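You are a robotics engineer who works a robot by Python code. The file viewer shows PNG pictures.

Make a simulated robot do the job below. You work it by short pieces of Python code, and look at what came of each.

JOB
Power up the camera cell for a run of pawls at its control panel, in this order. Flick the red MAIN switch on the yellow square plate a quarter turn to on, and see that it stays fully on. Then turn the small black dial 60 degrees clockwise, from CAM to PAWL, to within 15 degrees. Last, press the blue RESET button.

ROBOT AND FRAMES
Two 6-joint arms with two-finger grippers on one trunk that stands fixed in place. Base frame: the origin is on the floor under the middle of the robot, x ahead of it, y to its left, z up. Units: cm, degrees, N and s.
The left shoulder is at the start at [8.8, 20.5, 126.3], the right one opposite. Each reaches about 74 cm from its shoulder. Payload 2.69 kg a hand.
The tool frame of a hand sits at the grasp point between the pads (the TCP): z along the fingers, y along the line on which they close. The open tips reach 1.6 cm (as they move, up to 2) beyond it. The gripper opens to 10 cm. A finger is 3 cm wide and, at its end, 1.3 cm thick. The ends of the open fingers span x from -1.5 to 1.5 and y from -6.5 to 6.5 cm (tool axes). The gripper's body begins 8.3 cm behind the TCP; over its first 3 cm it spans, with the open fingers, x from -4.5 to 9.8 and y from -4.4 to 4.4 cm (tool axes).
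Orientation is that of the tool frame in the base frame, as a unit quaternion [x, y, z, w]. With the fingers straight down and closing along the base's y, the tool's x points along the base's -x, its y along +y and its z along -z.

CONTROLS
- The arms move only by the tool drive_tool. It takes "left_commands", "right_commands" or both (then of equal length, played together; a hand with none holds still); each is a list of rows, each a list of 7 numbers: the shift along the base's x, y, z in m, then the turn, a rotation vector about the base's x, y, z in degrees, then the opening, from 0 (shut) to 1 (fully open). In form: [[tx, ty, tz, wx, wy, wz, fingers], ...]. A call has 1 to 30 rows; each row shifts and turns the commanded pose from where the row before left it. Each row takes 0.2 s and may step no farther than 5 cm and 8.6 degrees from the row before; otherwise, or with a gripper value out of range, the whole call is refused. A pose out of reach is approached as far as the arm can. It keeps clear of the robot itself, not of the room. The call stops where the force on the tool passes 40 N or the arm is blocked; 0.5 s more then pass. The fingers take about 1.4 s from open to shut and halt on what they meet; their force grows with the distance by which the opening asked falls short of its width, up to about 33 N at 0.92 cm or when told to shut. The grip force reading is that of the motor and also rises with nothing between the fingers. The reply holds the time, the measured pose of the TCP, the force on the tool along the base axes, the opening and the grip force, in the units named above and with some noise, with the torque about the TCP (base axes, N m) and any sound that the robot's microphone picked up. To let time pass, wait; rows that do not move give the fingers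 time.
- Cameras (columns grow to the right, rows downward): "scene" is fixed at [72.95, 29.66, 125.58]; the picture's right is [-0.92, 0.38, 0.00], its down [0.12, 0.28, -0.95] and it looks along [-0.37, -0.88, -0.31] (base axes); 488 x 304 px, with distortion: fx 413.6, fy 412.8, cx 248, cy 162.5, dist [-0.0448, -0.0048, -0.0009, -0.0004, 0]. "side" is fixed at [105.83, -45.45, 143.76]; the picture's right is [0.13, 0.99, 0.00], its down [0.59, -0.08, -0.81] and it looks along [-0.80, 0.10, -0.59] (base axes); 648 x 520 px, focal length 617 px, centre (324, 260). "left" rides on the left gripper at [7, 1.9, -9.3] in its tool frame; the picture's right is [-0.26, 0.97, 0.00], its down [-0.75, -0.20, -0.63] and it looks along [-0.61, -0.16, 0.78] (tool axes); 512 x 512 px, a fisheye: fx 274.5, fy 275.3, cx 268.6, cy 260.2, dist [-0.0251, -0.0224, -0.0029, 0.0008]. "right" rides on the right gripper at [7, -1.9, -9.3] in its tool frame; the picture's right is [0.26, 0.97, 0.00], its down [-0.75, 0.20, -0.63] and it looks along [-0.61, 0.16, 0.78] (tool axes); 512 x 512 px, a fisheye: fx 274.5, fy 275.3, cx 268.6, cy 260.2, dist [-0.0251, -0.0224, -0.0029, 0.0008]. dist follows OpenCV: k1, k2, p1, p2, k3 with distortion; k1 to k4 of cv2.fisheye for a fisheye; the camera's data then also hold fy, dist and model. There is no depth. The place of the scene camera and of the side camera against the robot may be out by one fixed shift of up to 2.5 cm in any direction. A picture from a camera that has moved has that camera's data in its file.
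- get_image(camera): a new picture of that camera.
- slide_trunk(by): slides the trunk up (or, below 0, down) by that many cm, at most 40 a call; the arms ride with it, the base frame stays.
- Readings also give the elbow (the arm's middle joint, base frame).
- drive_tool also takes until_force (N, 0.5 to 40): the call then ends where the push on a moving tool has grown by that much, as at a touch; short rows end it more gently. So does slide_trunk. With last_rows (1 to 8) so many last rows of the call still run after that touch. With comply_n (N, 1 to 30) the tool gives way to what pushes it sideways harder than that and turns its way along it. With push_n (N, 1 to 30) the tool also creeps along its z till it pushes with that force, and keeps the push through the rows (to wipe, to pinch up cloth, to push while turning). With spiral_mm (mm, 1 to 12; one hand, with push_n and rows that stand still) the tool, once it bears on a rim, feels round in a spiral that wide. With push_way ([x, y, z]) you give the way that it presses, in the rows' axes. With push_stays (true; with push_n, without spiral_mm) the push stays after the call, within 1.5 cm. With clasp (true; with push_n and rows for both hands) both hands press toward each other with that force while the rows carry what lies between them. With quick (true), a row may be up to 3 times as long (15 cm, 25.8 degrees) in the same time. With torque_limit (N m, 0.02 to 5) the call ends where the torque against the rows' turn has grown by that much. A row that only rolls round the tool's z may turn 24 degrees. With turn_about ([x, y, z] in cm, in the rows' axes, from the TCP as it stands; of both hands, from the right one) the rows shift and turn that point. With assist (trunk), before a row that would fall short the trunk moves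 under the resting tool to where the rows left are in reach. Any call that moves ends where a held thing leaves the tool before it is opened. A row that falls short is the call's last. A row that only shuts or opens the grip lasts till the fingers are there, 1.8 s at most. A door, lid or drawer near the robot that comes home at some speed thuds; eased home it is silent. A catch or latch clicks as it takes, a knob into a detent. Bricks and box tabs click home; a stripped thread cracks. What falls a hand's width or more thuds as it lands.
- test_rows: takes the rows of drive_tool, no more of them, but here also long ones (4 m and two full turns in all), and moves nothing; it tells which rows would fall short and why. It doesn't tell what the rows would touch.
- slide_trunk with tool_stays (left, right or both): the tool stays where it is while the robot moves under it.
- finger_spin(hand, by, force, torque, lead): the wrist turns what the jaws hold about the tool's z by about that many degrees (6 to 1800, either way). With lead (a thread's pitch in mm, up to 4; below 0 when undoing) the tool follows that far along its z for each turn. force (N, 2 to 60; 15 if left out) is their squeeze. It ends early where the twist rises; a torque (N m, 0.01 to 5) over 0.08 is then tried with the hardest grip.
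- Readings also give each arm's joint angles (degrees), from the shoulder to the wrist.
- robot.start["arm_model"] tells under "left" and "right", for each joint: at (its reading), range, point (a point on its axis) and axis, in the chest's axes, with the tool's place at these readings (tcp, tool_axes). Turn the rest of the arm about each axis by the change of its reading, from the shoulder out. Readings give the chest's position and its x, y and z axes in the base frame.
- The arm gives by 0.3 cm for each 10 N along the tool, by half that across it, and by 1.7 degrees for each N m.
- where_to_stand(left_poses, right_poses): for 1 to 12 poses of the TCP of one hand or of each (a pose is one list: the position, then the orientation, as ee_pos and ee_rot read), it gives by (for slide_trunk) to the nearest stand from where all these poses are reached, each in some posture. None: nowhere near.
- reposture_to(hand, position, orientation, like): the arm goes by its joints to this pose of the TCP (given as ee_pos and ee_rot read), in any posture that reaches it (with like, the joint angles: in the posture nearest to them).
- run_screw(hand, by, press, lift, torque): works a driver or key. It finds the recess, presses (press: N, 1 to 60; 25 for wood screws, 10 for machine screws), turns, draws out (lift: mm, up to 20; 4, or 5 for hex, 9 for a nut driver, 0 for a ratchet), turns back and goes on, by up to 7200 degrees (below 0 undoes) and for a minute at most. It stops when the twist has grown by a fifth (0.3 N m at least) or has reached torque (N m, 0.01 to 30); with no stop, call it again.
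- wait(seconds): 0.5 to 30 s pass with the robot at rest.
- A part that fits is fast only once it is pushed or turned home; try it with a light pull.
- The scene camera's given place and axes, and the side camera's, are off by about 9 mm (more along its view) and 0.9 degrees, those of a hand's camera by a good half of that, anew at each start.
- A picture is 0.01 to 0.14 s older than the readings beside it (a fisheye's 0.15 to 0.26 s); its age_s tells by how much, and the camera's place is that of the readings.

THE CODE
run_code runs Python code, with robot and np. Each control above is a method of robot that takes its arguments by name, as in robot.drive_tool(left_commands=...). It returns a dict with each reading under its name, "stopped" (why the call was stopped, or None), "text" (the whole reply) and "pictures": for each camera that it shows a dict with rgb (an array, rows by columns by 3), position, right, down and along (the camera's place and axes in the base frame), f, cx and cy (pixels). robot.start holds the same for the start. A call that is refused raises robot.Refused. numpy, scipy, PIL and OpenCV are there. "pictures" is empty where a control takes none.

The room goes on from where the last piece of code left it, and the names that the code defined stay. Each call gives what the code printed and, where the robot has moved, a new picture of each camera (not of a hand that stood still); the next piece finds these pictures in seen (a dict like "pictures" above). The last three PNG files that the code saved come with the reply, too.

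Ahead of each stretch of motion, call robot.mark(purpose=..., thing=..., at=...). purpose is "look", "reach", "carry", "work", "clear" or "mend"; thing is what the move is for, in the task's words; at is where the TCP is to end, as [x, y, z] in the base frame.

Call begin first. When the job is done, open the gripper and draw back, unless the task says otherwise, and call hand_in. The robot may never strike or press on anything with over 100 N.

Request:
begin()

```text
The code runs in /workdir/runs/start0.
time_s: 0.0
left_ee_pos: [51.1, -9.45, 115.33]
left_ee_rot: [-0.001, 1.0, 0.0, 0.0]
left_contact_force: [-0.4, 0.2, -0.2]
left_wrist_torque: [0.03, 0.03, -0.03]
left_opening: 10.0
left_grip_force: 0.0
left_joint angles: [108.1, -6.5, 0.0, 4.0, -156.5, 102.4, -150.0]
left_elbow: [33.01, 6.2, 133.27]
right_ee_pos: [25.41, -28.42, 118.45]
right_ee_rot: [0.0, 1.0, 0.001, -0.001]
right_contact_force: [0.1, -0.6, -1.5]
right_wrist_torque: [0.01, -0.02, -0.04]
right_opening: 10.01
right_grip_force: 0.2
right_joint angles: [14.2, 126.0, 0.0, 127.4, -52.4, 80.4, -146.1]
right_elbow: [7.65, -44.37, 141.1]
trunk travel left (down, up): [-79.7, 14.3]
chest position: [0.11, -0.11, 123.9]
chest axes: [[1.0, 0.0002, -0.0001], [-0.0002, 1.0, 0.0002], [0.0001, -0.0002, 1.0]]
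at 0 s; pictures: scene, right, left, side
```

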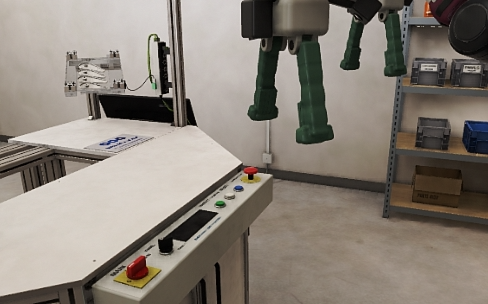

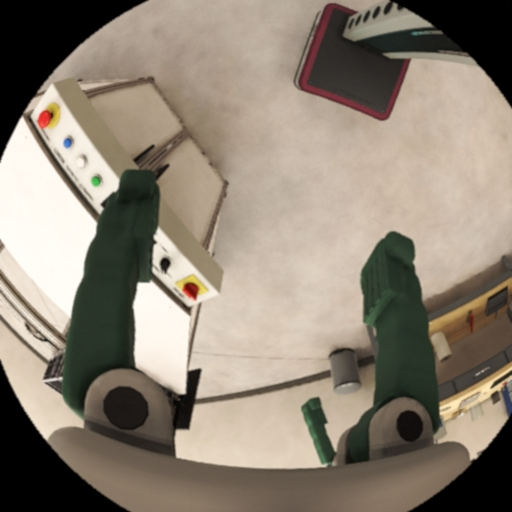

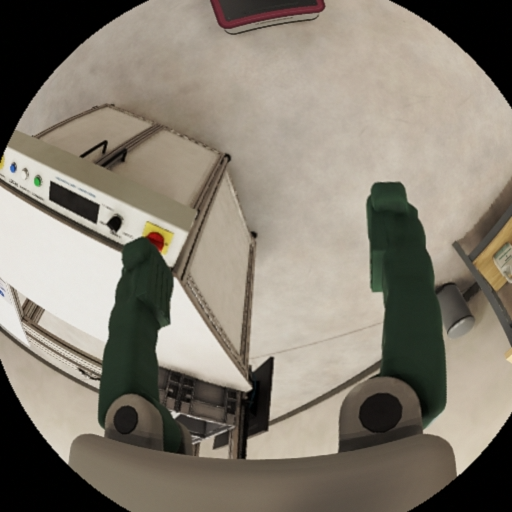

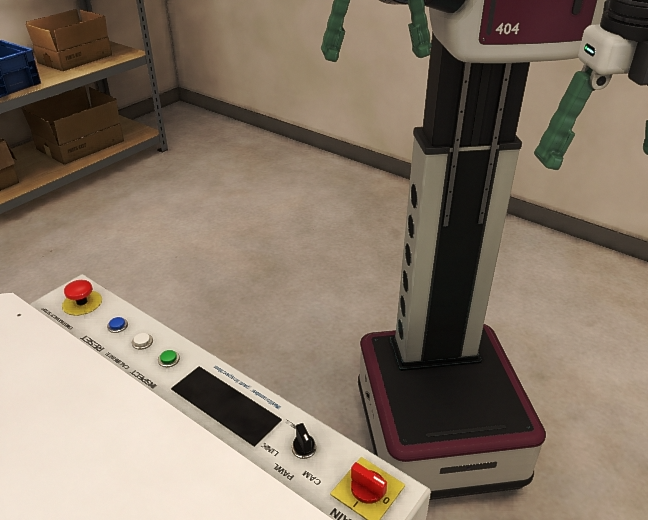

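```python
from PIL import Image
import cv2
P=robot.start["pictures"]
for k,v in P.items():
    print(k,{a:(b if a!='rgb' else b.shape) for a,b in v.items()})
print(robot.start.keys())
print(robot.start['arm_model'])
def crop(p,box,s,name):
    im=Image.fromarray(p['rgb']).crop(box)
    im=im.resize((im.width*s,im.height*s),Image.BICUBIC)
    im.save(name)
crop(P['side'],(250,390,440,520),6,'a.png')
crop(P['scene'],(90,155,290,304),6,'b.png')
crop(P['side'],(40,260,240,400),6,'c.png')
```

```text
scene {'position': array([ 72.95,  29.66, 125.58]), 'right': array([-0.9233,  0.3841,  0.    ]), 'down': array([ 0.1175,  0.2825, -0.952 ]), 'along': array([-0.3657, -0.879 , -0.306 ]), 'f': 413.6, 'cx': 248.0, 'cy': 162.5, 'fy': 412.8, 'dist': array([-0.0448, -0.0048, -0.0009, -0.0004,  0.    ]), 'model': 'radial', 'age_s': 0.116, 'rgb': (304, 488, 3)}
right {'position': array([ 18.31, -30.38, 127.74]), 'right': array([-0.2587,  0.9659,  0.0013]), 'down': array([0.7503, 0.2002, 0.63  ]), 'along': array([ 0.6083,  0.164 , -0.7766]), 'f': 274.5, 'cx': 268.6, 'cy': 260.2, 'fy': 275.3, 'dist': array([-0.0251, -0.0224, -0.0029,  0.0008]), 'model': 'fisheye', 'age_s': 0.209, 'rgb': (512, 512, 3)}
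left {'position': array([ 44.1 ,  -7.69, 124.53]), 'right': array([0.2571, 0.9664, 0.0011]), 'down': array([ 0.7501, -0.2003,  0.6303]), 'along': array([ 0.6093, -0.1612, -0.7764]), 'f': 274.5, 'cx': 268.6, 'cy': 260.2, 'fy': 275.3, 'dist': array([-0.0251, -0.0224, -0.0029,  0.0008]), 'model': 'fisheye', 'age_s': 0.179, 'rgb': (512, 512, 3)}
side {'position': array([105.83, -45.45, 143.76]), 'right': array([0.1299, 0.9915, 0.    ]), 'down': array([ 0.5869, -0.0769, -0.806 ]), 'along': array([-0.7992,  0.1047, -0.592 ]), 'f': 617.4, 'cx': 324.0, 'cy': 260.0, 'age_s': 0.106, 'rgb': (520, 648, 3)}
dict_keys(['stopped', 'text', 'time_s', 'left_ee_pos', 'left_ee_rot', 'left_contact_force', 'left_wrist_torque', 'left_opening', 'left_grip_force', 'left_joint angles', 'left_elbow', 'right_ee_pos', 'right_ee_rot', 'right_contact_force', 'right_wrist_torque', 'right_opening', 'right_grip_force', 'right_joint angles', 'right_elbow', 'trunk travel left (down, up)', 'chest position', 'chest axes', 'pictures', 'arm_model'])
{'left': {'at': [108.15, -6.52, 0.0, 4.0, -156.47, 102.42, -150.02], 'range': [[-66.0, 170.0], [-23.0, 147.0], [0.0, 0.0], [2.0, 144.0], [-164.0, 164.0], [-115.0, 115.0], [-172.0, 172.0]], 'point': [[6.98, 14.83, 0.0], [8.79, 20.51, 2.38], [16.29, 16.47, 3.71], [32.96, 6.27, 9.3], [40.35, 3.28, 8.47], [51.06, -9.44, 11.94], [51.06, -9.44, 6.44]], 'axis': [[0.0, -0.9554, -0.2953], [-0.3116, -0.2806, 0.9078], [0.0, 0.0, 0.0], [-0.3821, -0.8378, -0.3901], [-0.8462, 0.4868, -0.2167], [0.4986, 0.8668, 0.0004], [-0.0016, 0.0004, 1.0]], 'slides': [False, False, False, False, False, False, False], 'tcp': [51.09, -9.45, -8.56], 'tool_axes': [[-1.0, -0.0013, -0.0016], [-0.0013, 1.0, -0.0004], [0.0016, -0.0004, -1.0]]}, 'right': {'at': [14.16, 126.04, 0.0, 127.4, -52.36, 80.43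, -146.13], 'range': [[-66.0, 170.0], [-23.0, 147.0], [0.0, 0.0], [2.0, 144.0], [-164.0, 164.0], [-115.0, 115.0], [-172.0, 172.0]], 'point': [[6.98, -14.78, 0.01], [7.45, -21.18, 0.07], [6.76, -28.19, 5.06], [7.84, -44.33, 17.37], [15.45, -41.83, 17.77], [25.37, -28.31, 15.12], [25.37, -28.3, 9.62]], 'axis': [[0.0, -0.9553, 0.2957], [-0.9696, -0.0724, -0.2339], [0.0, 0.0, 0.0], [-0.2317, 0.5799, 0.781], [0.8183, 0.5503, -0.1659], [-0.558, 0.8298, 0.0003], [0.0002, 0.0005, -1.0]], 'slides': [False, False, False, False, False, False, False], 'tcp': [25.38, -28.3, -5.38], 'tool_axes': [[-1.0, -0.0008, -0.0002], [-0.0008, 1.0, 0.0005], [0.0002, 0.0005, -1.0]]}}
at 0 s; pictures: a.png, b.png, c.png
```

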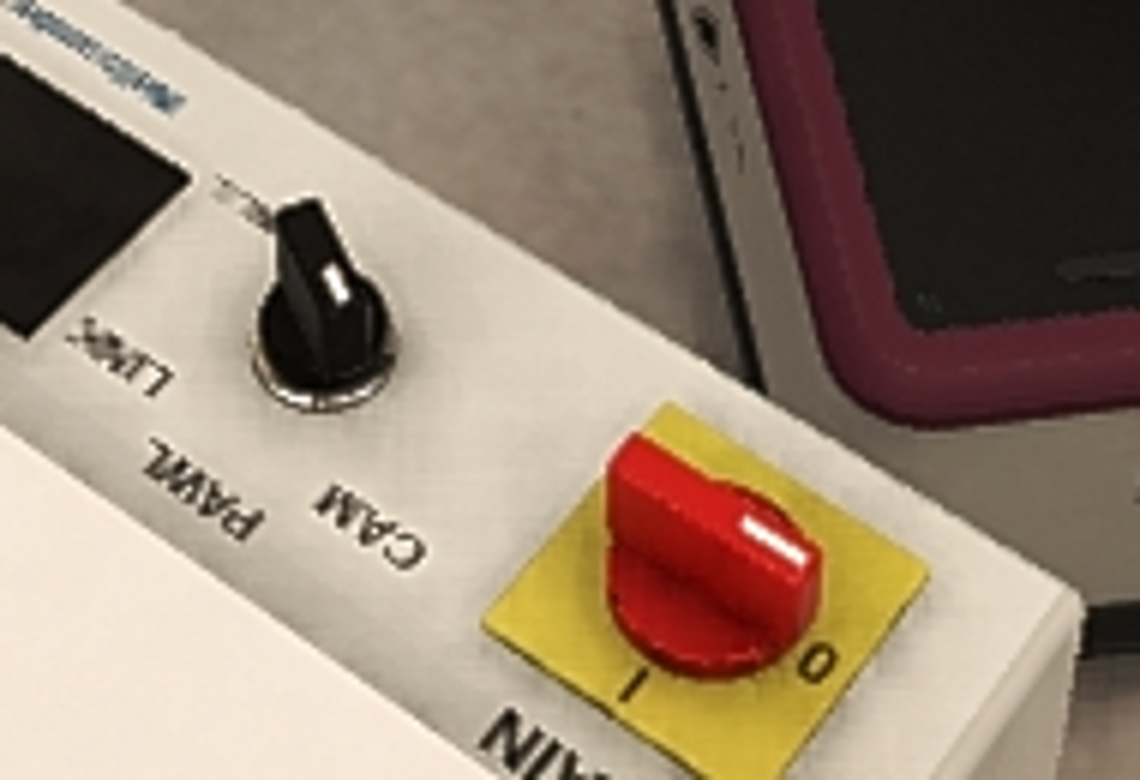

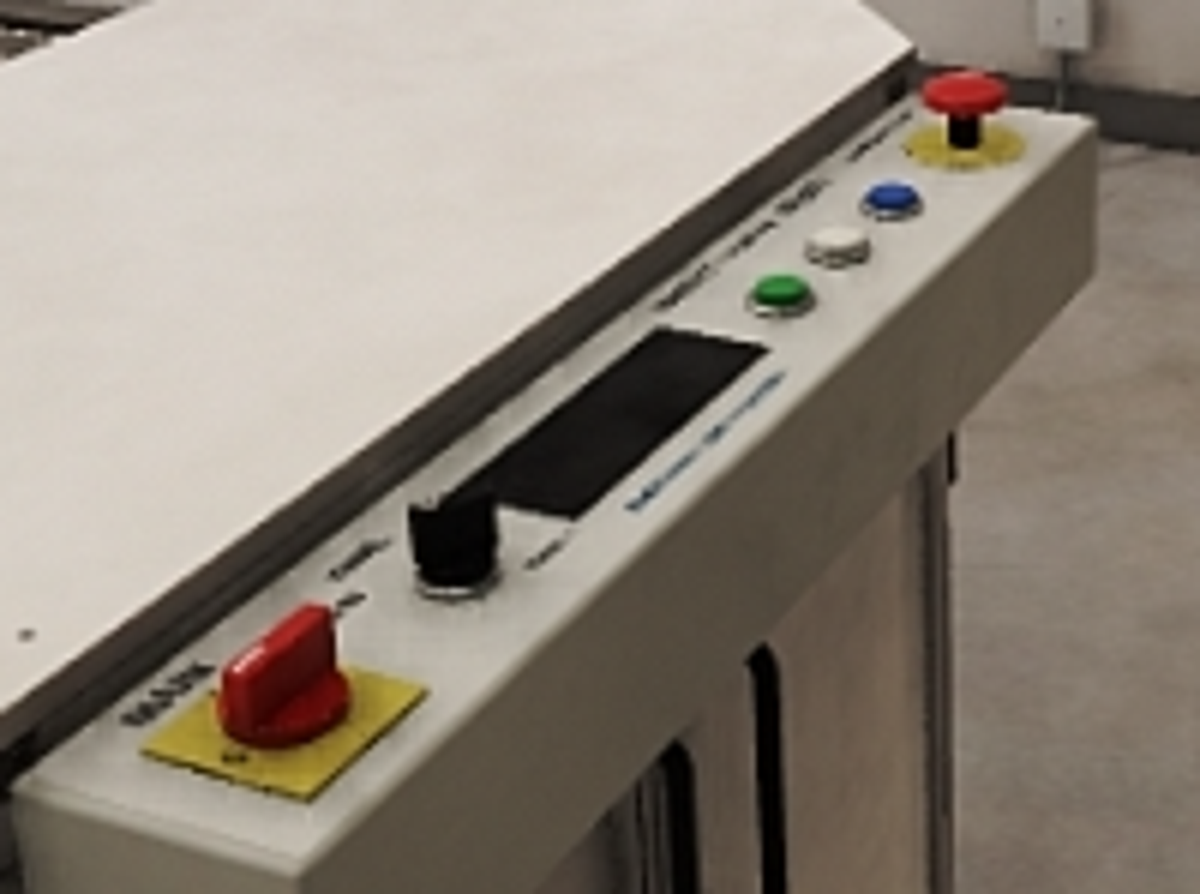

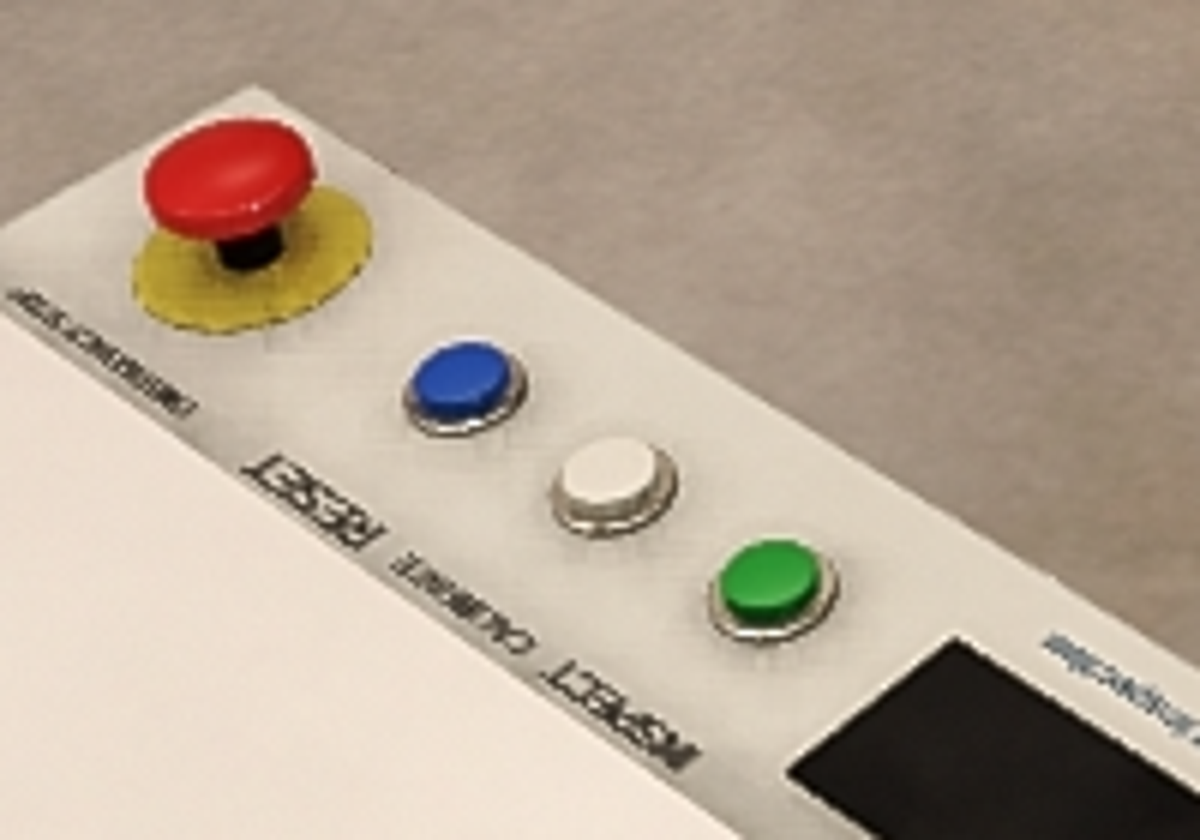

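```python
crop(P['left'],(0,130,210,290),6,'a.png')
crop(P['right'],(20,80,140,210),8,'b.png')
crop(P['right'],(130,220,240,320),9,'c.png')
```

```text
at 0 s; pictures: a.png, b.png, c.png
```

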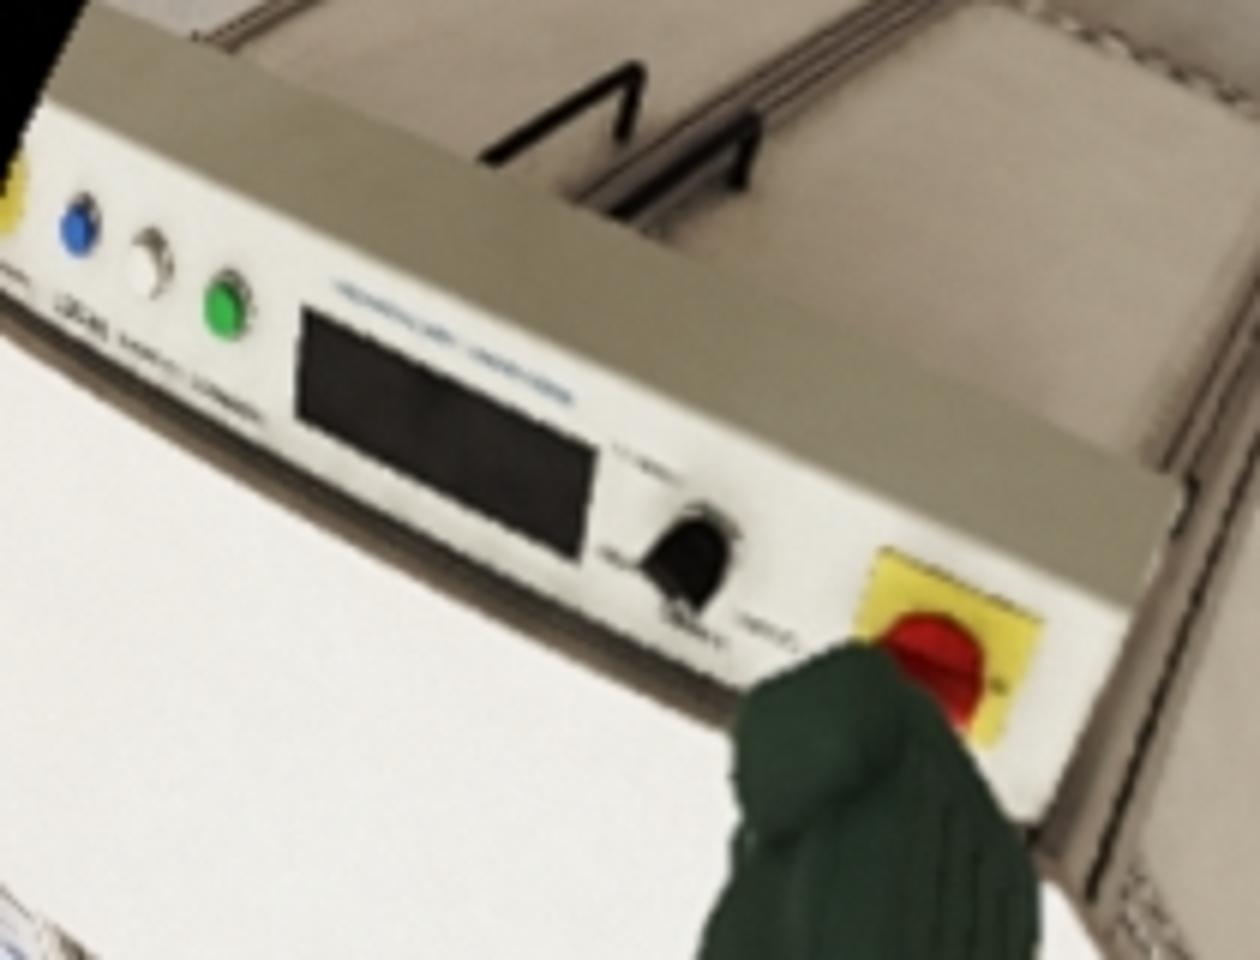

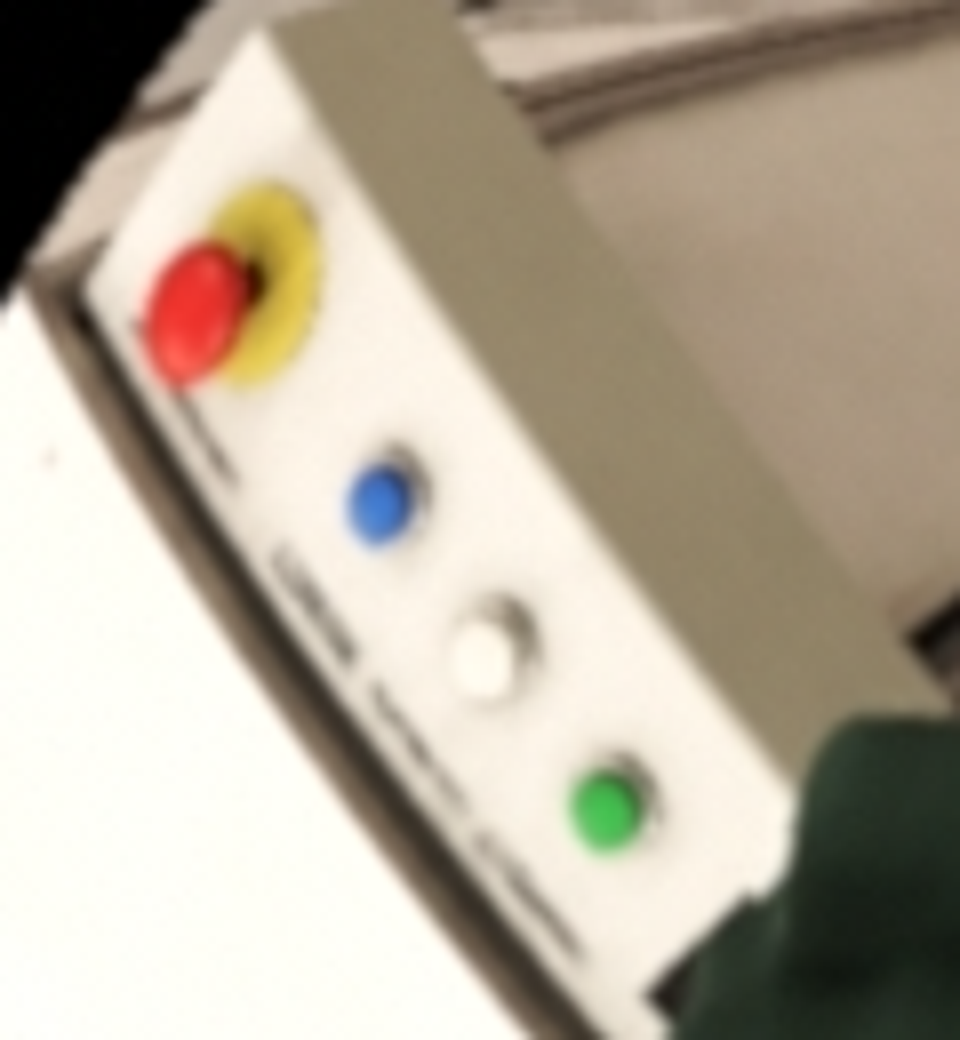

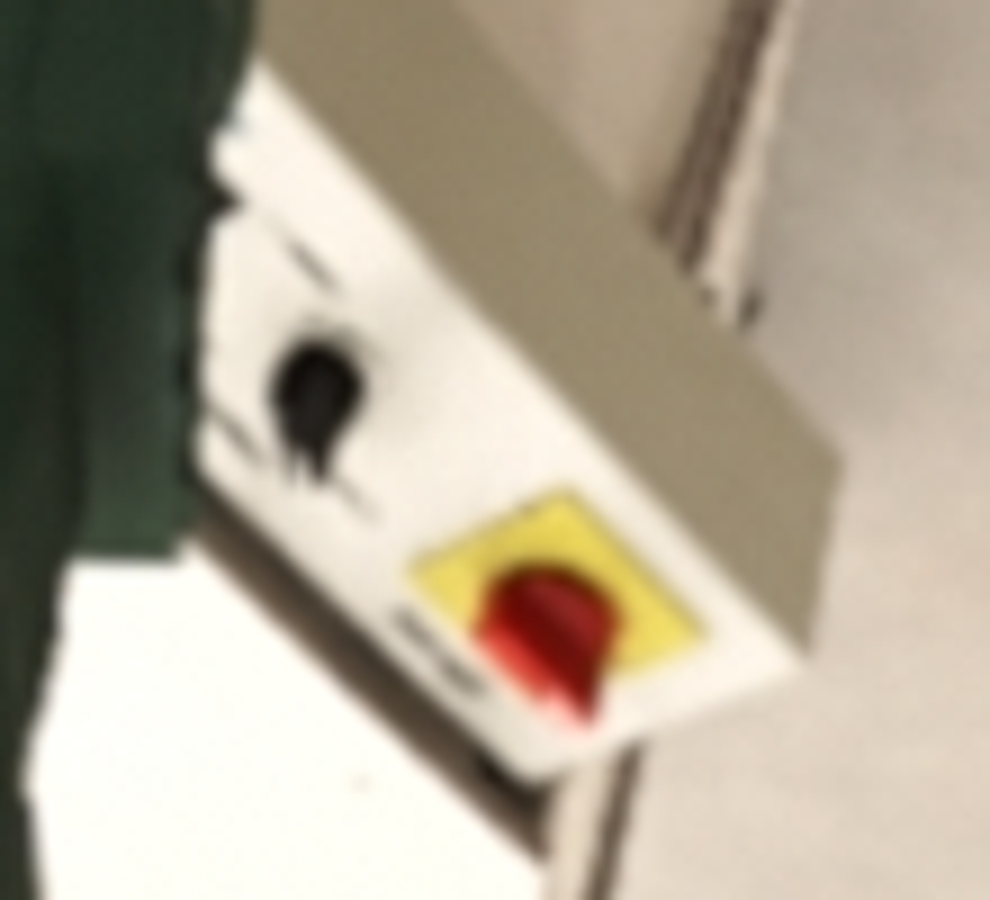

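```python
from scipy.spatial.transform import Rotation as R
from scipy.optimize import least_squares
def camM(p): 
    M=np.array([p['right'],p['down'],p['along']],float)
    U,S,Vt=np.linalg.svd(M); return U@Vt
def proj(p,X,d=None):
    M=camM(p); c=np.array(p['position'],float)
    if d is not None:
        c=c+d[:3]@M; M=R.from_rotvec(np.radians(d[3:])).as_matrix()@M
    Y=(np.atleast_2d(X)-c)@M.T
    fx=p['f']; fy=p.get('fy',fx)
    if p.get('model')=='fisheye':
        r=np.hypot(Y[:,0],Y[:,1]); th=np.arctan2(r,Y[:,2]); k=p['dist']
        td=th*(1+k[0]*th**2+k[1]*th**4+k[2]*th**6+k[3]*th**8)
        x=Y[:,0]/r*td; y=Y[:,1]/r*td
    else:
        x=Y[:,0]/Y[:,2]; y=Y[:,1]/Y[:,2]
        if 'dist' in p:
            k1,k2,p1,p2,k3=p['dist']; r2=x*x+y*y; g=1+k1*r2+k2*r2**2+k3*r2**3
            x,y=x*g+2*p1*x*y+p2*(r2+2*x*x), y*g+p1*(r2+2*y*y)+2*p2*x*y
    return np.stack([fx*x+p['cx'],fy*y+p['cy']],1)
def c2(box,s,X,Y): return (box[0]+X/s-0.5, box[1]+Y/s-0.5)
sa=lambda X,Y:c2((250,390),6,X,Y); sb=lambda X,Y:c2((90,155),6,X,Y); sc=lambda X,Y:c2((40,260),6,X,Y)
la=lambda X,Y:c2((0,130),6,X,Y); rb=lambda X,Y:c2((20,80),8,X,Y); rc=lambda X,Y:c2((130,220),9,X,Y)
obs={
 'blue':{'side':sc(461,374),'scene':sb(892,194),'left':la(77,232),'right':rb(378,507)},
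 'white':{'side':sc(608,470),'scene':sb(838,238),'left':la(146,270),'right':rb(483,660)},
 'green':{'side':sc(770,573),'scene':sb(781,287),'left':la(222,311),'right':rb(604,814)},
 'y_fr':{'side':sa(668,401),'scene':sb(430,689),'left':la(884,547),'right':rc(566,486)},
 'y_fl':{'side':sa(931,571),'scene':sb(309,800),'left':la(1046,621),'right':rc(711,634)},
 'y_br':{'side':sa(481,625),'right':rc(405,574)},
 'y_bl':{'scene':sb(139,751),'left':la(995,750)},
 'd_fr':{'side':sc(955,636),'scene':sb(772,349),'left':la(303,303)},
 'd_br':{'side':sc(786,773),'scene':sb(660,326),'left':la(296,416),'right':rb(643,995)},
 'd_fl':{'side':sa(193,179),'scene':sb(575,521),'left':la(598,449),'right':rc(243,203)},
 'd_bl':{'side':sa(27,341),'left':la(579,564)},
 'p_fr':{'side':sc(254,85),'scene':sb(1094,120),'right':rb(262,30)},
 'p_fl':{'side':sa(1080,595),'scene':sb(300,872),'left':la(1130,612),'right':rc(806,660)},
 'estop':{'side':sc(229,170),'scene':sb(965,88),'right':rb(194,316)},
}
cams=dict(P)
names=list(obs)
def tri(o,D=None):
    f=lambda X:np.concatenate([proj(cams[c],X,None if D is None else D[c])[0]-np.array(uv) for c,uv in o.items()])
    s=least_squares(f,[50,-40,90]); return s.x,s.fun
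X0=[]
for n in names:
    x,r=tri(obs[n]); X0.append(x); print(n,x.round(2),r.round(1))
cn=['scene','side','left','right']
def res(z):
    D={c:z[6*i:6*i+6] for i,c in enumerate(cn)}; sh=z[24:27]; X=z[27:].reshape(-1,3)
    out=[]
    for j,n in enumerate(names):
        for c,uv in obs[n].items():
            out+=list((proj(cams[c],X[j]-(sh if c in('scene','side') else 0),D[c])[0]-uv)/0.5)
    for c in cn:
        k=1 if c in('scene','side') else 0.55
        out+=list(D[c][:3]/(k*np.array([.45,.45,.7])))+list(D[c][3:]/(k*.55))
    out+=list(sh/1.2)
    return np.array(out)
s=least_squares(res,np.r_[np.zeros(27),np.ravel(X0)])
print(s.x[:24].reshape(4,6).round(2),s.x[24:27],s.cost)
XB=dict(zip(names,s.x[27:].reshape(-1,3)))
for n in names: print(n,XB[n].round(2))
z0=s.x.copy()
```

```text
blue [ 34.96 -66.97  83.48] [-1.7 -2.6  2.3  6.4 -1.1  1.8  1.1  2.2]
white [ 38.96 -63.07  83.53] [-1.9 -2.5  2.4  6.3 -1.3  2.1  1.5  2.2]
green [ 42.89 -59.1   83.55] [-2.4 -2.7  2.6  6.4 -0.5  2.2  1.6  2.5]
y_fr [ 62.27 -35.92  83.25] [-4.2 -2.6  2.2  6.2  1.4  3.7  2.   3.7]
y_fl [ 66.59 -31.75  83.25] [-4.3 -2.5  2.   5.9  2.2  4.3  1.6  3.8]
y_br [ 66.48 -39.85  82.52] [-1.7 -0.1  3.5  1.1]
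y_bl [ 70.59 -36.72  83.35] [ 2.8  2.9 -1.5  4.4]
d_fr [ 45.18 -54.69  83.26] [-1.  -2.7  1.1  5.8  0.2  3.7]
d_br [ 48.42 -58.47  82.91] [-2.6 -3.   2.   6.9 -0.1  2.5  1.9  2.4]
d_fl [ 55.43 -44.62  82.99] [-3.9 -2.9  2.5  6.2  1.3  3.   2.3  3.2]
d_bl [ 58.79 -47.87  82.3 ] [-1.3 -1.1  3.3  0.2]
p_fr [ 21.44 -74.32  82.82] [-1.1 -2.5  1.7  5.7 -0.6  2.4]
p_fl [ 67.27 -29.09  82.93] [-4.5 -2.2  2.1  5.6  2.1  4.4  1.8  4. ]
estop [ 28.98 -72.97  85.75] [-1.4 -2.8  1.8  6.4 -0.1  2.8]
[[ 0.04  0.23  0.11  0.89  0.02  0.03]
 [-0.17 -0.19 -0.04  0.22 -0.07 -0.07]
 [ 0.03  0.05 -0.05 -0.08  0.12  0.23]
 [ 0.01 -0.01  0.08 -0.07 -0.07 -0.03]] [-1.07083366 -0.82112944 -0.48100491] 8.626726178329069
blue [ 34.63 -67.54  82.96]
white [ 38.63 -63.63  83.04]
green [ 42.54 -59.64  83.06]
y_fr [ 61.68 -36.44  82.67]
y_fl [ 65.93 -32.26  82.62]
y_br [ 65.99 -40.67  82.7 ]
y_bl [ 70.15 -36.48  82.63]
d_fr [ 44.42 -55.52  82.43]
d_br [ 48.03 -59.02  82.46]
d_fl [ 54.96 -45.14  82.48]
d_bl [ 58.5  -48.67  82.49]
p_fr [ 20.9  -75.    81.99]
p_fl [ 66.59 -29.58  82.28]
estop [ 28.51 -73.59  85.06]
at 0 s; pictures: none, as the robot has not moved
```

```python
D={c:z0[6*i:6*i+6].copy() for i,c in enumerate(cn)}; sh=z0[24:27]
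def pj(c,X): return proj(cams[c],np.array(X,float)-(sh if c in('scene','side') else 0),D[c])
def tri2(o):
    s=least_squares(lambda X:np.concatenate([pj(c,X)[0]-np.array(uv) for c,uv in o.items()]),[55,-40,85]); return s.x.round(2),s.fun.round(1)
def onz(c,uv,z):
    s=least_squares(lambda X:pj(c,[X[0],X[1],z])[0]-np.array(uv),[55,-40]); return np.r_[s.x,z].round(2)
print('main mark',tri2({'side':sa(775,538),'scene':sb(249,657),'right':rc(565,708)}))
print('main tail top',tri2({'side':sa(624,449),'scene':sb(318,607)}))
print('main nose top',tri2({'side':sa(810,560),'scene':sb(232,670)}))
print('dial mark',tri2({'side':sa(336,283),'scene':sb(427,502),'left':la(680,603),'right':rc(303,470)}))
print('dial ring',onz('side',sa(324,343),82.6),onz('scene',sb(456,578),82.6))
for z in (85.3,85.6,85.9):
  print(z,[onz('side',sa(*q),z) for q in [(637,433),(608,466),(822,548),(797,580)]])
  print(z,[onz('side',sa(*q),z) for q in [(277,208),(317,198),(358,296),(322,308)]])
print('labels',[onz('side',sa(*q),82.5) for q in [(370,527),(203,490),(120,360),(816,662),(635,685)]])
def qdown(yaw):  # tool y along base angle 90+yaw
    return (R.from_euler('z',yaw,degrees=True)*R.from_quat([0,1,0,0])).as_quat()
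for yaw in (45,-135):
  for hand in ('left','right'):
    poses=[[65.9,-36.5,85,*qdown(yaw)],[65.9,-36.5,85,*qdown(yaw-90)],[65.9,-36.5,92,*qdown(yaw-90)],[59.7,-42.6,85,*qdown(yaw-30)],[59.7,-42.6,85,*qdown(yaw-90)],[34.6,-67.5,85,*qdown(yaw-90)]]
    for sel in (poses,poses[:3]):
        r=robot.where_to_stand(**{hand+'_poses':[list(map(float,p)) for p in sel]})
        print(yaw,hand,len(sel),r['text'])
```

```text
main mark (array([ 66.8 , -35.55,  85.54]), array([-0.1,  0.1,  0.4,  0.1, -0. ,  0.4]))
main tail top (array([ 64.53, -37.87,  85.4 ]), array([ 0. ,  0.1,  0.1, -0.1]))
main nose top (array([ 67.36, -35.03,  85.61]), array([ 0.1,  0.2,  0.2, -0.2]))
dial mark (array([ 60.21, -42.7 ,  85.48]), array([-0.2, -0.2,  0.5,  0.3,  0.7,  0.7, -0.2, -0.2]))
dial ring [ 59.43 -42.88  82.6 ] [ 59.56 -42.69  82.6 ]
85.3 [array([ 64.15, -37.56,  85.3 ]), array([ 64.77, -38.2 ,  85.3 ]), array([ 66.93, -34.71,  85.3 ]), array([ 67.5 , -35.28,  85.3 ])]
85.3 [array([ 58.2 , -43.61,  85.3 ]), array([ 58.07, -42.82,  85.3 ]), array([ 60.46, -42.28,  85.3 ]), array([ 60.64, -42.99,  85.3 ])]
85.6 [array([ 64.35, -37.61,  85.6 ]), array([ 64.97, -38.25,  85.6 ]), array([ 67.13, -34.77,  85.6 ]), array([ 67.69, -35.34,  85.6 ])]
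85.6 [array([ 58.44, -43.62,  85.6 ]), array([ 58.31, -42.83,  85.6 ]), array([ 60.69, -42.3 ,  85.6 ]), array([ 60.87, -43.01,  85.6 ])]
85.9 [array([ 64.56, -37.65,  85.9 ]), array([ 65.18, -38.29,  85.9 ]), array([ 67.32, -34.83,  85.9 ]), array([ 67.88, -35.4 ,  85.9 ])]
85.9 [array([ 58.68, -43.64,  85.9 ]), array([ 58.55, -42.85,  85.9 ]), array([ 60.92, -42.33,  85.9 ]), array([ 61.1 , -43.02,  85.9 ])]
labels [array([ 63.56, -42.45,  82.5 ]), array([ 62.35, -45.49,  82.5 ]), array([ 59.22, -46.87,  82.5 ]), array([ 67.4 , -34.75,  82.5 ]), array([ 67.42, -38.08,  82.5 ])]
45 left 6 by: None
45 left 3 by: None
45 right 6 by: None
45 right 3 by: None
-135 left 6 by: None
-135 left 3 by: None
-135 right 6 by: None
-135 right 3 by: None
at 0 s; pictures: scene, side
```

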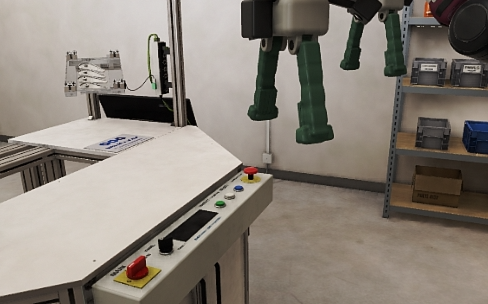

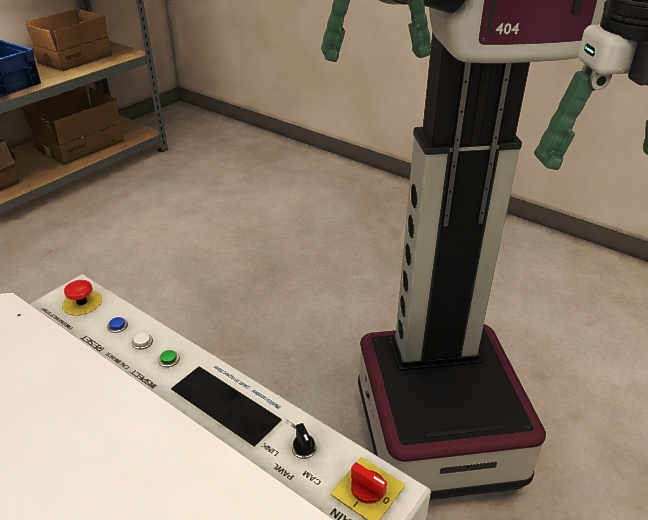

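```python
AM=robot.start['arm_model']
def fk(q,hand='right',full=False):
    m=AM[hand]; Rr=np.eye(3); t=np.zeros(3); pts=[]
    for i in range(7):
        a=np.array(m['axis'][i],float); p=np.array(m['point'][i],float)
        pts.append(Rr@p+t)
        if np.linalg.norm(a)<.1: continue
        Ri=R.from_rotvec(a/np.linalg.norm(a)*np.radians(q[i]-m['at'][i])).as_matrix()
        t=Rr@(p-Ri@p)+t; Rr=Rr@Ri
    pos=Rr@np.array(m['tcp'])+t; A=Rr@np.array(m['tool_axes']).T
    return (pos,A,np.array(pts)) if full else (pos,A)
idx=[0,1,3,4,5,6]
def ik(pos,A,chz,q0,hand='right'):
    rg=np.array(AM[hand]['range'])[idx]
    tgt=np.array(pos)-np.array([0.11,-0.11,chz])
    def f(x):
        q=np.zeros(7); q[idx]=x; p,B=fk(q,hand)
        return np.r_[p-tgt,20*R.from_matrix(B@A.T).as_rotvec()]
    s=least_squares(f,np.clip(np.array(q0)[idx],rg[:,0]+.1,rg[:,1]-.1),bounds=(rg[:,0],rg[:,1]))
    q=np.zeros(7); q[idx]=s.x; return q,np.linalg.norm(s.fun)
qs=np.array(AM['right']['at'])
for e in (2,5,10,15,20,25,30,40,60):
    q=qs.copy(); q[3]=e; p,A,pts=fk(q,full=True); print(e,np.linalg.norm(pts[5]-pts[1]).round(2))
# max horizontal reach of wrist toward MAIN
from scipy.optimize import minimize
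for ang in (-10,-16,-25,-30,-60):
    u=np.array([np.cos(np.radians(ang)),np.sin(np.radians(ang)),0])
    def f(x):
        q=np.array([x[0],x[1],0,x[2],0,0,0]); return -(fk(q,full=True)[2][5]-np.array([8.8,-20.5,0]))@u
    s=minimize(f,[90,30,20],bounds=[(-66,170),(-23,147),(2,144)])
    q=np.array([s.x[0],s.x[1],0,s.x[2],0,0,0]); print(ang,-s.fun,s.x.round(1),fk(q,full=True)[2][[1,3,5]].round(1).tolist())
```

```text
2 52.62
5 52.59
10 52.46
15 52.24
20 51.92
25 51.5
30 50.99
40 49.67
60 45.94
-10 52.99440780649107 [81.8 20.6 11.8] [[8.9, -20.7, 1.6], [37.7, -22.7, 0.8], [61.0, -29.9, 1.7]]
-16 53.01049704716641 [79.9 26.3 11.8] [[8.8, -20.7, 1.5], [37.3, -25.8, 0.7], [59.7, -35.3, 1.7]]
-25 53.03588795653349 [76.6 34.9 11.8] [[8.8, -20.8, 1.4], [36.1, -30.2, 0.5], [56.8, -43.1, 1.6]]
-30 53.05067724604783 [74.5 39.7 11.7] [[8.8, -20.8, 1.3], [35.2, -32.6, 0.4], [54.7, -47.2, 1.5]]
-60 53.16239586329939 [54.2 67.1 11.6] [[8.5, -21.0, 0.8], [25.1, -44.5, -0.9], [35.1, -66.7, 1.0]]
at 0 s; pictures: none, as the robot has not moved
```

```python
A0=np.array([[1,0,0],[0,-1,0],[0,0,-1.]]).T
def ori(psi,th,rho=0):
    return (R.from_euler('z',psi,degrees=True)*R.from_euler('x',-rho,degrees=True)*R.from_euler('y',-th,degrees=True)).as_matrix()@A0
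print(ori(45,33,10).round(2))
MAIN=np.array([65.95,-36.45]); DIAL=np.array([59.5,-42.85]); BLUE=XB['blue'].copy()
def grasp(c,zp,psi,th,rho=0,dz=1.0,dx=0.0):
    A=ori(psi,th,rho); return np.r_[c,zp]-A@np.array([dx,0,dz]),A
for chz in (103,):
    q=np.array([80,30,0,30,0,60,-60.])
    for nm,(p,A) in [('pre',grasp(MAIN,84.9,45,33,10,7))]+[('m%d'%a,grasp(MAIN,84.9,a,33,max(0,10*(a+0)/45))) for a in (45,30,15,0,-15,-30,-45,-50)]+[('d%d'%a,grasp(DIAL,84.7,a,20)) for a in (15,-15,-45)]+[('dpre',grasp(DIAL,88.7,15,20)),('b',grasp(BLUE[:2],83,-60,18,0,2,-1.3))]:
        q,e=ik(p,A,chz,q); print(nm,p.round(1),q.round(0),round(e,2),(fk(q,full=True)[2][3]+[0,0,chz]).round(0))
        r=robot.where_to_stand(right_poses=[list(map(float,np.r_[p,R.from_matrix(A).as_quat()]))]); print('   ',r['text'])
```

```text
[[ 0.53  0.7   0.49]
 [ 0.66 -0.7   0.28]
 [ 0.54  0.17 -0.83]]
pre [ 62.5 -38.4  90.7] [  60.   51.    0.   39. -120.   87.  -66.] 0.0 [ 31. -39.  99.]
    by: -10.0
m45 [ 65.5 -36.7  85.7] [  63.   45.    0.   25. -124.   78.  -73.] 0.0 [ 33. -36.  99.]
    by: None
m30 [ 65.4 -36.6  85.7] [  58.   45.    0.   38. -129.   78.  -50.] 0.0 [ 32. -37.  97.]
    by: -20.0
m15 [ 65.4 -36.5  85.7] [  56.   44.    0.   46. -135.   79.  -29.] 0.0 [ 31. -37.  96.]
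    by: -20.0
m0 [ 65.4 -36.4  85.7] [  55.   43.    0.   52. -141.   80.   -9.] 0.0 [ 31. -37.  95.]
    by: -20.0
m-15 [ 65.4 -36.3  85.7] [  55.   40.    0.   57. -153.   84.    9.] 0.0 [ 32. -35.  95.]
    by: -20.0
m-30 [ 65.5 -36.2  85.7] [  58.   36.    0.   57. -164.   88.   24.] 0.0 [ 33. -34.  95.]
    by: -20.0
m-45 [ 65.6 -36.1  85.7] [  59.   37.    0.   56. -164.   91.   36.] 2.59 [ 33. -34.  96.]
    by: -20.0
m-50 [ 65.6 -36.   85.7] [  59.   37.    0.   55. -164.   91.   40.] 3.42 [ 33. -34.  96.]
    by: None
d15 [ 59.2 -42.9  85.6] [  57.   52.    0.   40. -133.   92.  -35.] 0.0 [ 30. -40.  98.]
    by: -20.0
d-15 [ 59.2 -42.8  85.6] [  54.   50.    0.   52. -143.   95.    1.] 0.0 [ 30. -39.  97.]
    by: -20.0
d-45 [ 59.3 -42.6  85.6] [  57.   46.    0.   53. -157.  100.   31.] 0.0 [ 31. -37.  97.]
    by: -20.0
dpre [ 59.2 -42.9  89.6] [  62.   54.    0.   39. -134.   97.  -35.] 0.0 [ 30. -40. 101.]
    by: -10.0
b [ 34.9 -68.1  85.3] [  11.   89.    0.   48. -104.   80.   21.] 0.0 [ 12. -50. 103.]
    by: -20.0
at 0 s; pictures: scene, side
```

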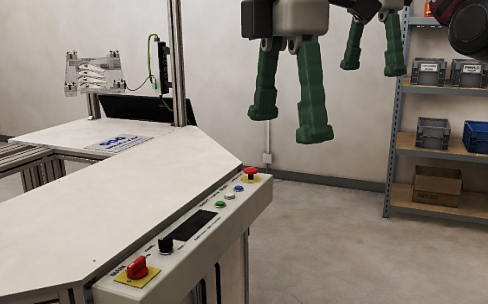

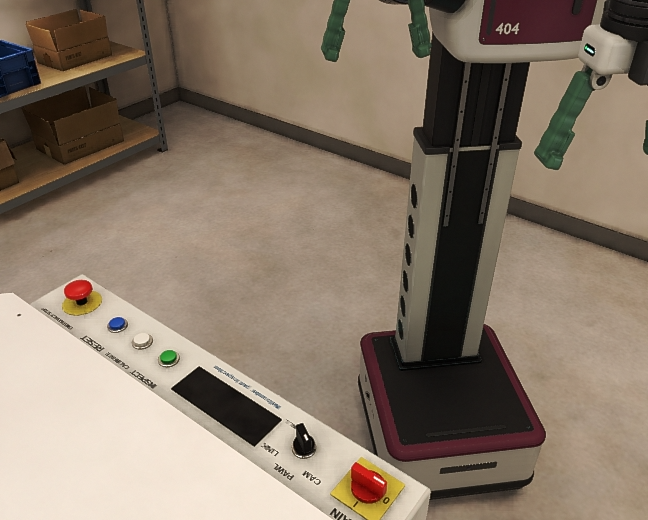

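```python
for chz in (96,100,104,108,112):
  for th,rho in ((28,12),(33,10),(38,8),(38,12)):
    q,e=ik(*grasp(MAIN,84.9,45,th,rho),chz,[63,45,0,25,-124,78,-73])
    out=f'chz {chz} th {th} rho {rho}: start el {q[3]:.0f} e {e:.1f} |'
    for th2,rho2 in ((th,0),(th,-8),(th,10),(25,0)):
        q2,e2=ik(*grasp(MAIN,84.9,-47,th2,rho2),chz,[59,37,0,50,-160,91,36])
        out+=f' ({th2},{rho2}) el {q2[3]:.0f} j5 {q2[4]:.0f} e {e2:.1f};'
    print(out)
```

```text
chz 96 th 28 rho 12: start el 26 e 0.0 | (28,0) el 48 j5 -164 e 2.4; (28,-8) el 49 j5 -164 e 0.2; (28,10) el 49 j5 -164 e 5.2; (25,0) el 42 j5 -164 e 2.2;
chz 96 th 33 rho 10: start el 24 e 0.0 | (33,0) el 56 j5 -164 e 2.9; (33,-8) el 58 j5 -164 e 0.8; (33,10) el 56 j5 -164 e 5.5; (25,0) el 42 j5 -164 e 2.2;
chz 96 th 38 rho 8: start el 21 e 0.0 | (38,0) el 63 j5 -164 e 3.4; (38,-8) el 65 j5 -164 e 1.6; (38,10) el 62 j5 -164 e 5.9; (25,0) el 42 j5 -164 e 2.2;
chz 96 th 38 rho 12: start el 31 e 0.0 | (38,0) el 63 j5 -164 e 3.4; (38,-8) el 65 j5 -164 e 1.6; (38,10) el 62 j5 -164 e 5.9; (25,0) el 42 j5 -164 e 2.2;
chz 100 th 28 rho 12: start el 28 e 0.0 | (28,0) el 48 j5 -164 e 2.3; (28,-8) el 50 j5 -164 e 0.1; (28,10) el 48 j5 -164 e 5.1; (25,0) el 43 j5 -164 e 2.0;
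chz 100 th 33 rho 10: start el 26 e 0.0 | (33,0) el 56 j5 -164 e 2.9; (33,-8) el 59 j5 -164 e 0.8; (33,10) el 55 j5 -164 e 5.5; (25,0) el 43 j5 -164 e 2.0;
chz 100 th 38 rho 8: start el 23 e 0.0 | (38,0) el 63 j5 -164 e 3.5; (38,-8) el 65 j5 -164 e 1.7; (38,10) el 62 j5 -164 e 6.0; (25,0) el 43 j5 -164 e 2.0;
chz 100 th 38 rho 12: start el 32 e 0.0 | (38,0) el 63 j5 -164 e 3.5; (38,-8) el 65 j5 -164 e 1.7; (38,10) el 62 j5 -164 e 6.0; (25,0) el 43 j5 -164 e 2.0;
chz 104 th 28 rho 12: start el 28 e 0.0 | (28,0) el 47 j5 -164 e 2.3; (28,-8) el 50 j5 -164 e 0.1; (28,10) el 46 j5 -164 e 5.1; (25,0) el 42 j5 -164 e 2.0;
chz 104 th 33 rho 10: start el 25 e 0.0 | (33,0) el 55 j5 -164 e 3.0; (33,-8) el 58 j5 -164 e 1.0; (33,10) el 54 j5 -164 e 5.6; (25,0) el 42 j5 -164 e 2.0;
chz 104 th 38 rho 8: start el 21 e 0.0 | (38,0) el 62 j5 -164 e 3.7; (38,-8) el 64 j5 -164 e 1.9; (38,10) el 60 j5 -164 e 6.1; (25,0) el 42 j5 -164 e 2.0;
chz 104 th 38 rho 12: start el 31 e 0.0 | (38,0) el 62 j5 -164 e 3.7; (38,-8) el 64 j5 -164 e 1.9; (38,10) el 60 j5 -164 e 6.1; (25,0) el 42 j5 -164 e 2.0;
chz 108 th 28 rho 12: start el 25 e 0.0 | (28,0) el 45 j5 -164 e 2.4; (28,-8) el 49 j5 -164 e 0.3; (28,10) el 43 j5 -164 e 5.2; (25,0) el 39 j5 -164 e 2.0;
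chz 108 th 33 rho 10: start el 21 e 0.0 | (33,0) el 53 j5 -164 e 3.2; (33,-8) el 56 j5 -164 e 1.2; (33,10) el 50 j5 -164 e 5.7; (25,0) el 39 j5 -164 e 2.0;
chz 108 th 38 rho 8: start el 15 e 0.0 | (38,0) el 59 j5 -164 e 4.0; (38,-8) el 62 j5 -164 e 2.2; (38,10) el 57 j5 -164 e 6.3; (25,0) el 39 j5 -164 e 2.0;
chz 108 th 38 rho 12: start el 27 e 0.0 | (38,0) el 59 j5 -164 e 4.0; (38,-8) el 62 j5 -164 e 2.2; (38,10) el 57 j5 -164 e 6.3; (25,0) el 39 j5 -164 e 2.0;
chz 112 th 28 rho 12: start el 17 e 0.0 | (28,0) el 40 j5 -164 e 2.6; (28,-8) el 45 j5 -164 e 0.5; (28,10) el 37 j5 -164 e 5.3; (25,0) el 33 j5 -164 e 2.2;
chz 112 th 33 rho 10: start el 10 e 0.0 | (33,0) el 48 j5 -164 e 3.4; (33,-8) el 52 j5 -164 e 1.5; (33,10) el 45 j5 -164 e 5.9; (25,0) el 33 j5 -164 e 2.2;
chz 112 th 38 rho 8: start el 2 e 0.2 | (38,0) el 54 j5 -164 e 4.3; (38,-8) el 58 j5 -164 e 2.5; (38,10) el 51 j5 -164 e 6.6; (25,0) el 33 j5 -164 e 2.2;
chz 112 th 38 rho 12: start el 19 e 0.0 | (38,0) el 54 j5 -164 e 4.3; (38,-8) el 58 j5 -164 e 2.5; (38,10) el 51 j5 -164 e 6.6; (25,0) el 33 j5 -164 e 2.2;
at 0 s; pictures: none, as the robot has not moved
```

```python
from scipy.spatial.transform import Slerp
def pose(r): return np.array(r['right_ee_pos'],float),R.from_quat(r['right_ee_rot']).as_matrix()
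def rows_of(p0,A0_,path):
    rows=[]; p,A=np.array(p0,float),A0_
    for p1,A1,g in path:
        rows.append([*map(float,(p1-p)/100),*map(float,R.from_matrix(A1@A.T).as_rotvec(degrees=True)),float(g)]); p,A=p1,A1
    return rows
def ease(n,a=0.25):
    t=(np.arange(n)+.5)/n; v=np.minimum(1,np.minimum(t,1-t)/a); s=np.cumsum(v); return s/s[-1]
def seg(p0,A0_,g0,p1,A1,g1,n,lift=0,a=0.25):
    sl=Slerp([0,1],R.from_matrix([A0_,A1])); out=[]
    for s in ease(n,a):
        s=min(s,1.0); out.append((p0+(p1-p0)*s+np.array([0,0,lift*4*s*(1-s)]),sl(s).as_matrix(),g0+(g1-g0)*s))
    return out
def show(r):
    for k in ('stopped','time_s','right_ee_pos','right_ee_rot','right_contact_force','right_wrist_torque','right_opening','right_grip_force','right_joint angles','chest position'): print(k,r.get(k))
    for l in r['text'].split('\n'):
        if not l.startswith(('left_','right_','chest','trunk','time')): print('  >',l)
print('table corner',tri2({'side':(12,293),'scene':sb(916,48)}),'screw',tri2({'scene':sb(27,634),'right':rc(361,781)}))
robot.mark(purpose="reach",thing="red MAIN switch",at=[25.4,-28.4,97.5])
r=robot.slide_trunk(by=-21); show(r)
p0,Ac=pose(r)
pp,Ap=grasp(MAIN,84.7,45,28,13,6.5)
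path=seg(p0,Ac,1,pp,Ap,0.36,22,lift=1.5)
print(robot.test_rows(right_commands=rows_of(p0,Ac,path))['text'])
path2=[path[i] for i in (3,6,9,12,15,18,21)]+[(*grasp(MAIN,84.7,45,28,13,0.8),.36)]+[(*grasp(MAIN,84.7,45-a,28,13-25*a/90,0.8),.1) for a in np.linspace(0,93,13)[1:]]
print(robot.test_rows(right_commands=rows_of(p0,Ac,path2))['text'])
q=np.array(r['right_joint angles'])
for p,A,g in path2:
    q,e=ik(p,A,r['chest position'][2],q); print(p.round(1),q.round(0),round(e,2))
```

```text
table corner (array([ 26.95, -83.76,  83.85]), array([ 0. ,  0.1,  0.1, -0.1])) screw (array([ 72.79, -41.32,  84.39]), array([-0.1, -0.1,  0.2, -0.2]))
stopped None
time_s 3.0
right_ee_pos [25.35, -28.35, 97.55]
right_ee_rot [0.0, 1.0, 0.001, -0.001]
right_contact_force [-0.6, 0.1, -0.8]
right_wrist_torque [0.02, 0.0, -0.02]
right_opening 10.01
right_grip_force 0.0
right_joint angles [14.1, 125.7, 0.0, 127.5, -52.7, 80.5, -145.9]
chest position [0.0, 0.02, 102.96]
right hand would fall short: row 12, 13, 14, 15, 16, 17, 18, 19, 20, 22 (row 12: joint 2 at its end (1 is at the shoulder); short by 1.5 cm and 5.0 degrees; another posture of the arm reaches the last pose; with assist the robot looks for a place from which the rows are in reach)
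right hand would fall short: row 4, 5, 6, 7, 8, 9, 10, 11, 12, 13, 14, 15, 16, 17, 18, 19, 20 (row 4: joint 2 at its end (1 is at the shoulder); short by 3.4 cm and 11.0 degrees; another posture of the arm reaches the last pose; with assist the robot looks for a place from which the rows are in reach)
[ 28.6 -29.2  97.4] [   6.  129.    0.  120.  -49.   75. -144.] 0.0
[ 35.  -30.8  96.8] [ -10.  136.    0.  107.  -37.   64. -141.] 0.0
[ 41.8 -32.5  95.8] [ -26.  143.    0.   95.  -18.   55. -138.] 0.0
[ 48.7 -34.2  94.5] [ -38.  147.    0.   88.    1.   47. -132.] 1.15
[ 55.5 -35.8  92.7] [ -44.  147.    0.   89.   20.   34. -127.] 4.24
[ 61.  -37.2  90.9] [ -47.  147.    0.   91.   35.   26. -124.] 7.95
[ 62.9 -37.7  90.3] [ -47.  147.    0.   91.   39.   25. -121.] 9.44
[ 65.6 -36.6  85.4] [ -50.  147.    0.   94.   47.   24. -130.] 13.67
[ 65.6 -36.6  85.4] [ -49.  147.    0.   94.   45.   22. -120.] 13.74
[ 65.6 -36.5  85.4] [ -49.  147.    0.   95.   42.   21. -110.] 13.82
[ 65.6 -36.5  85.4] [ -48.  147.    0.   95.   40.   19. -101.] 13.91
[ 65.6 -36.5  85.4] [-47. 147.   0.  95.  38.  17. -90.] 14.01
[ 65.6 -36.5  85.4] [-47. 147.   0.  96.  35.  16. -80.] 14.1
[ 65.6 -36.4  85.4] [-46. 147.   0.  96.  32.  14. -70.] 14.2
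[ 65.6 -36.4  85.4] [-46. 147.   0.  97.  29.  12. -59.] 14.29
[ 65.6 -36.4  85.4] [-45. 147.   0.  97.  26.  11. -49.] 14.39
[ 65.6 -36.4  85.4] [-45. 147.   0.  98.  23.   9. -38.] 14.5
[ 65.6 -36.3  85.4] [-45. 147.   0.  98.  19.   7. -26.] 14.61
[ 65.6 -36.3  85.4] [-44. 147.   0.  99.  15.   4. -15.] 14.75
[ 65.6 -36.3  85.4] [-44. 147.   0. 100.  12.   2.  -4.] 14.91
at 3 s; pictures: scene, right, left, side
```

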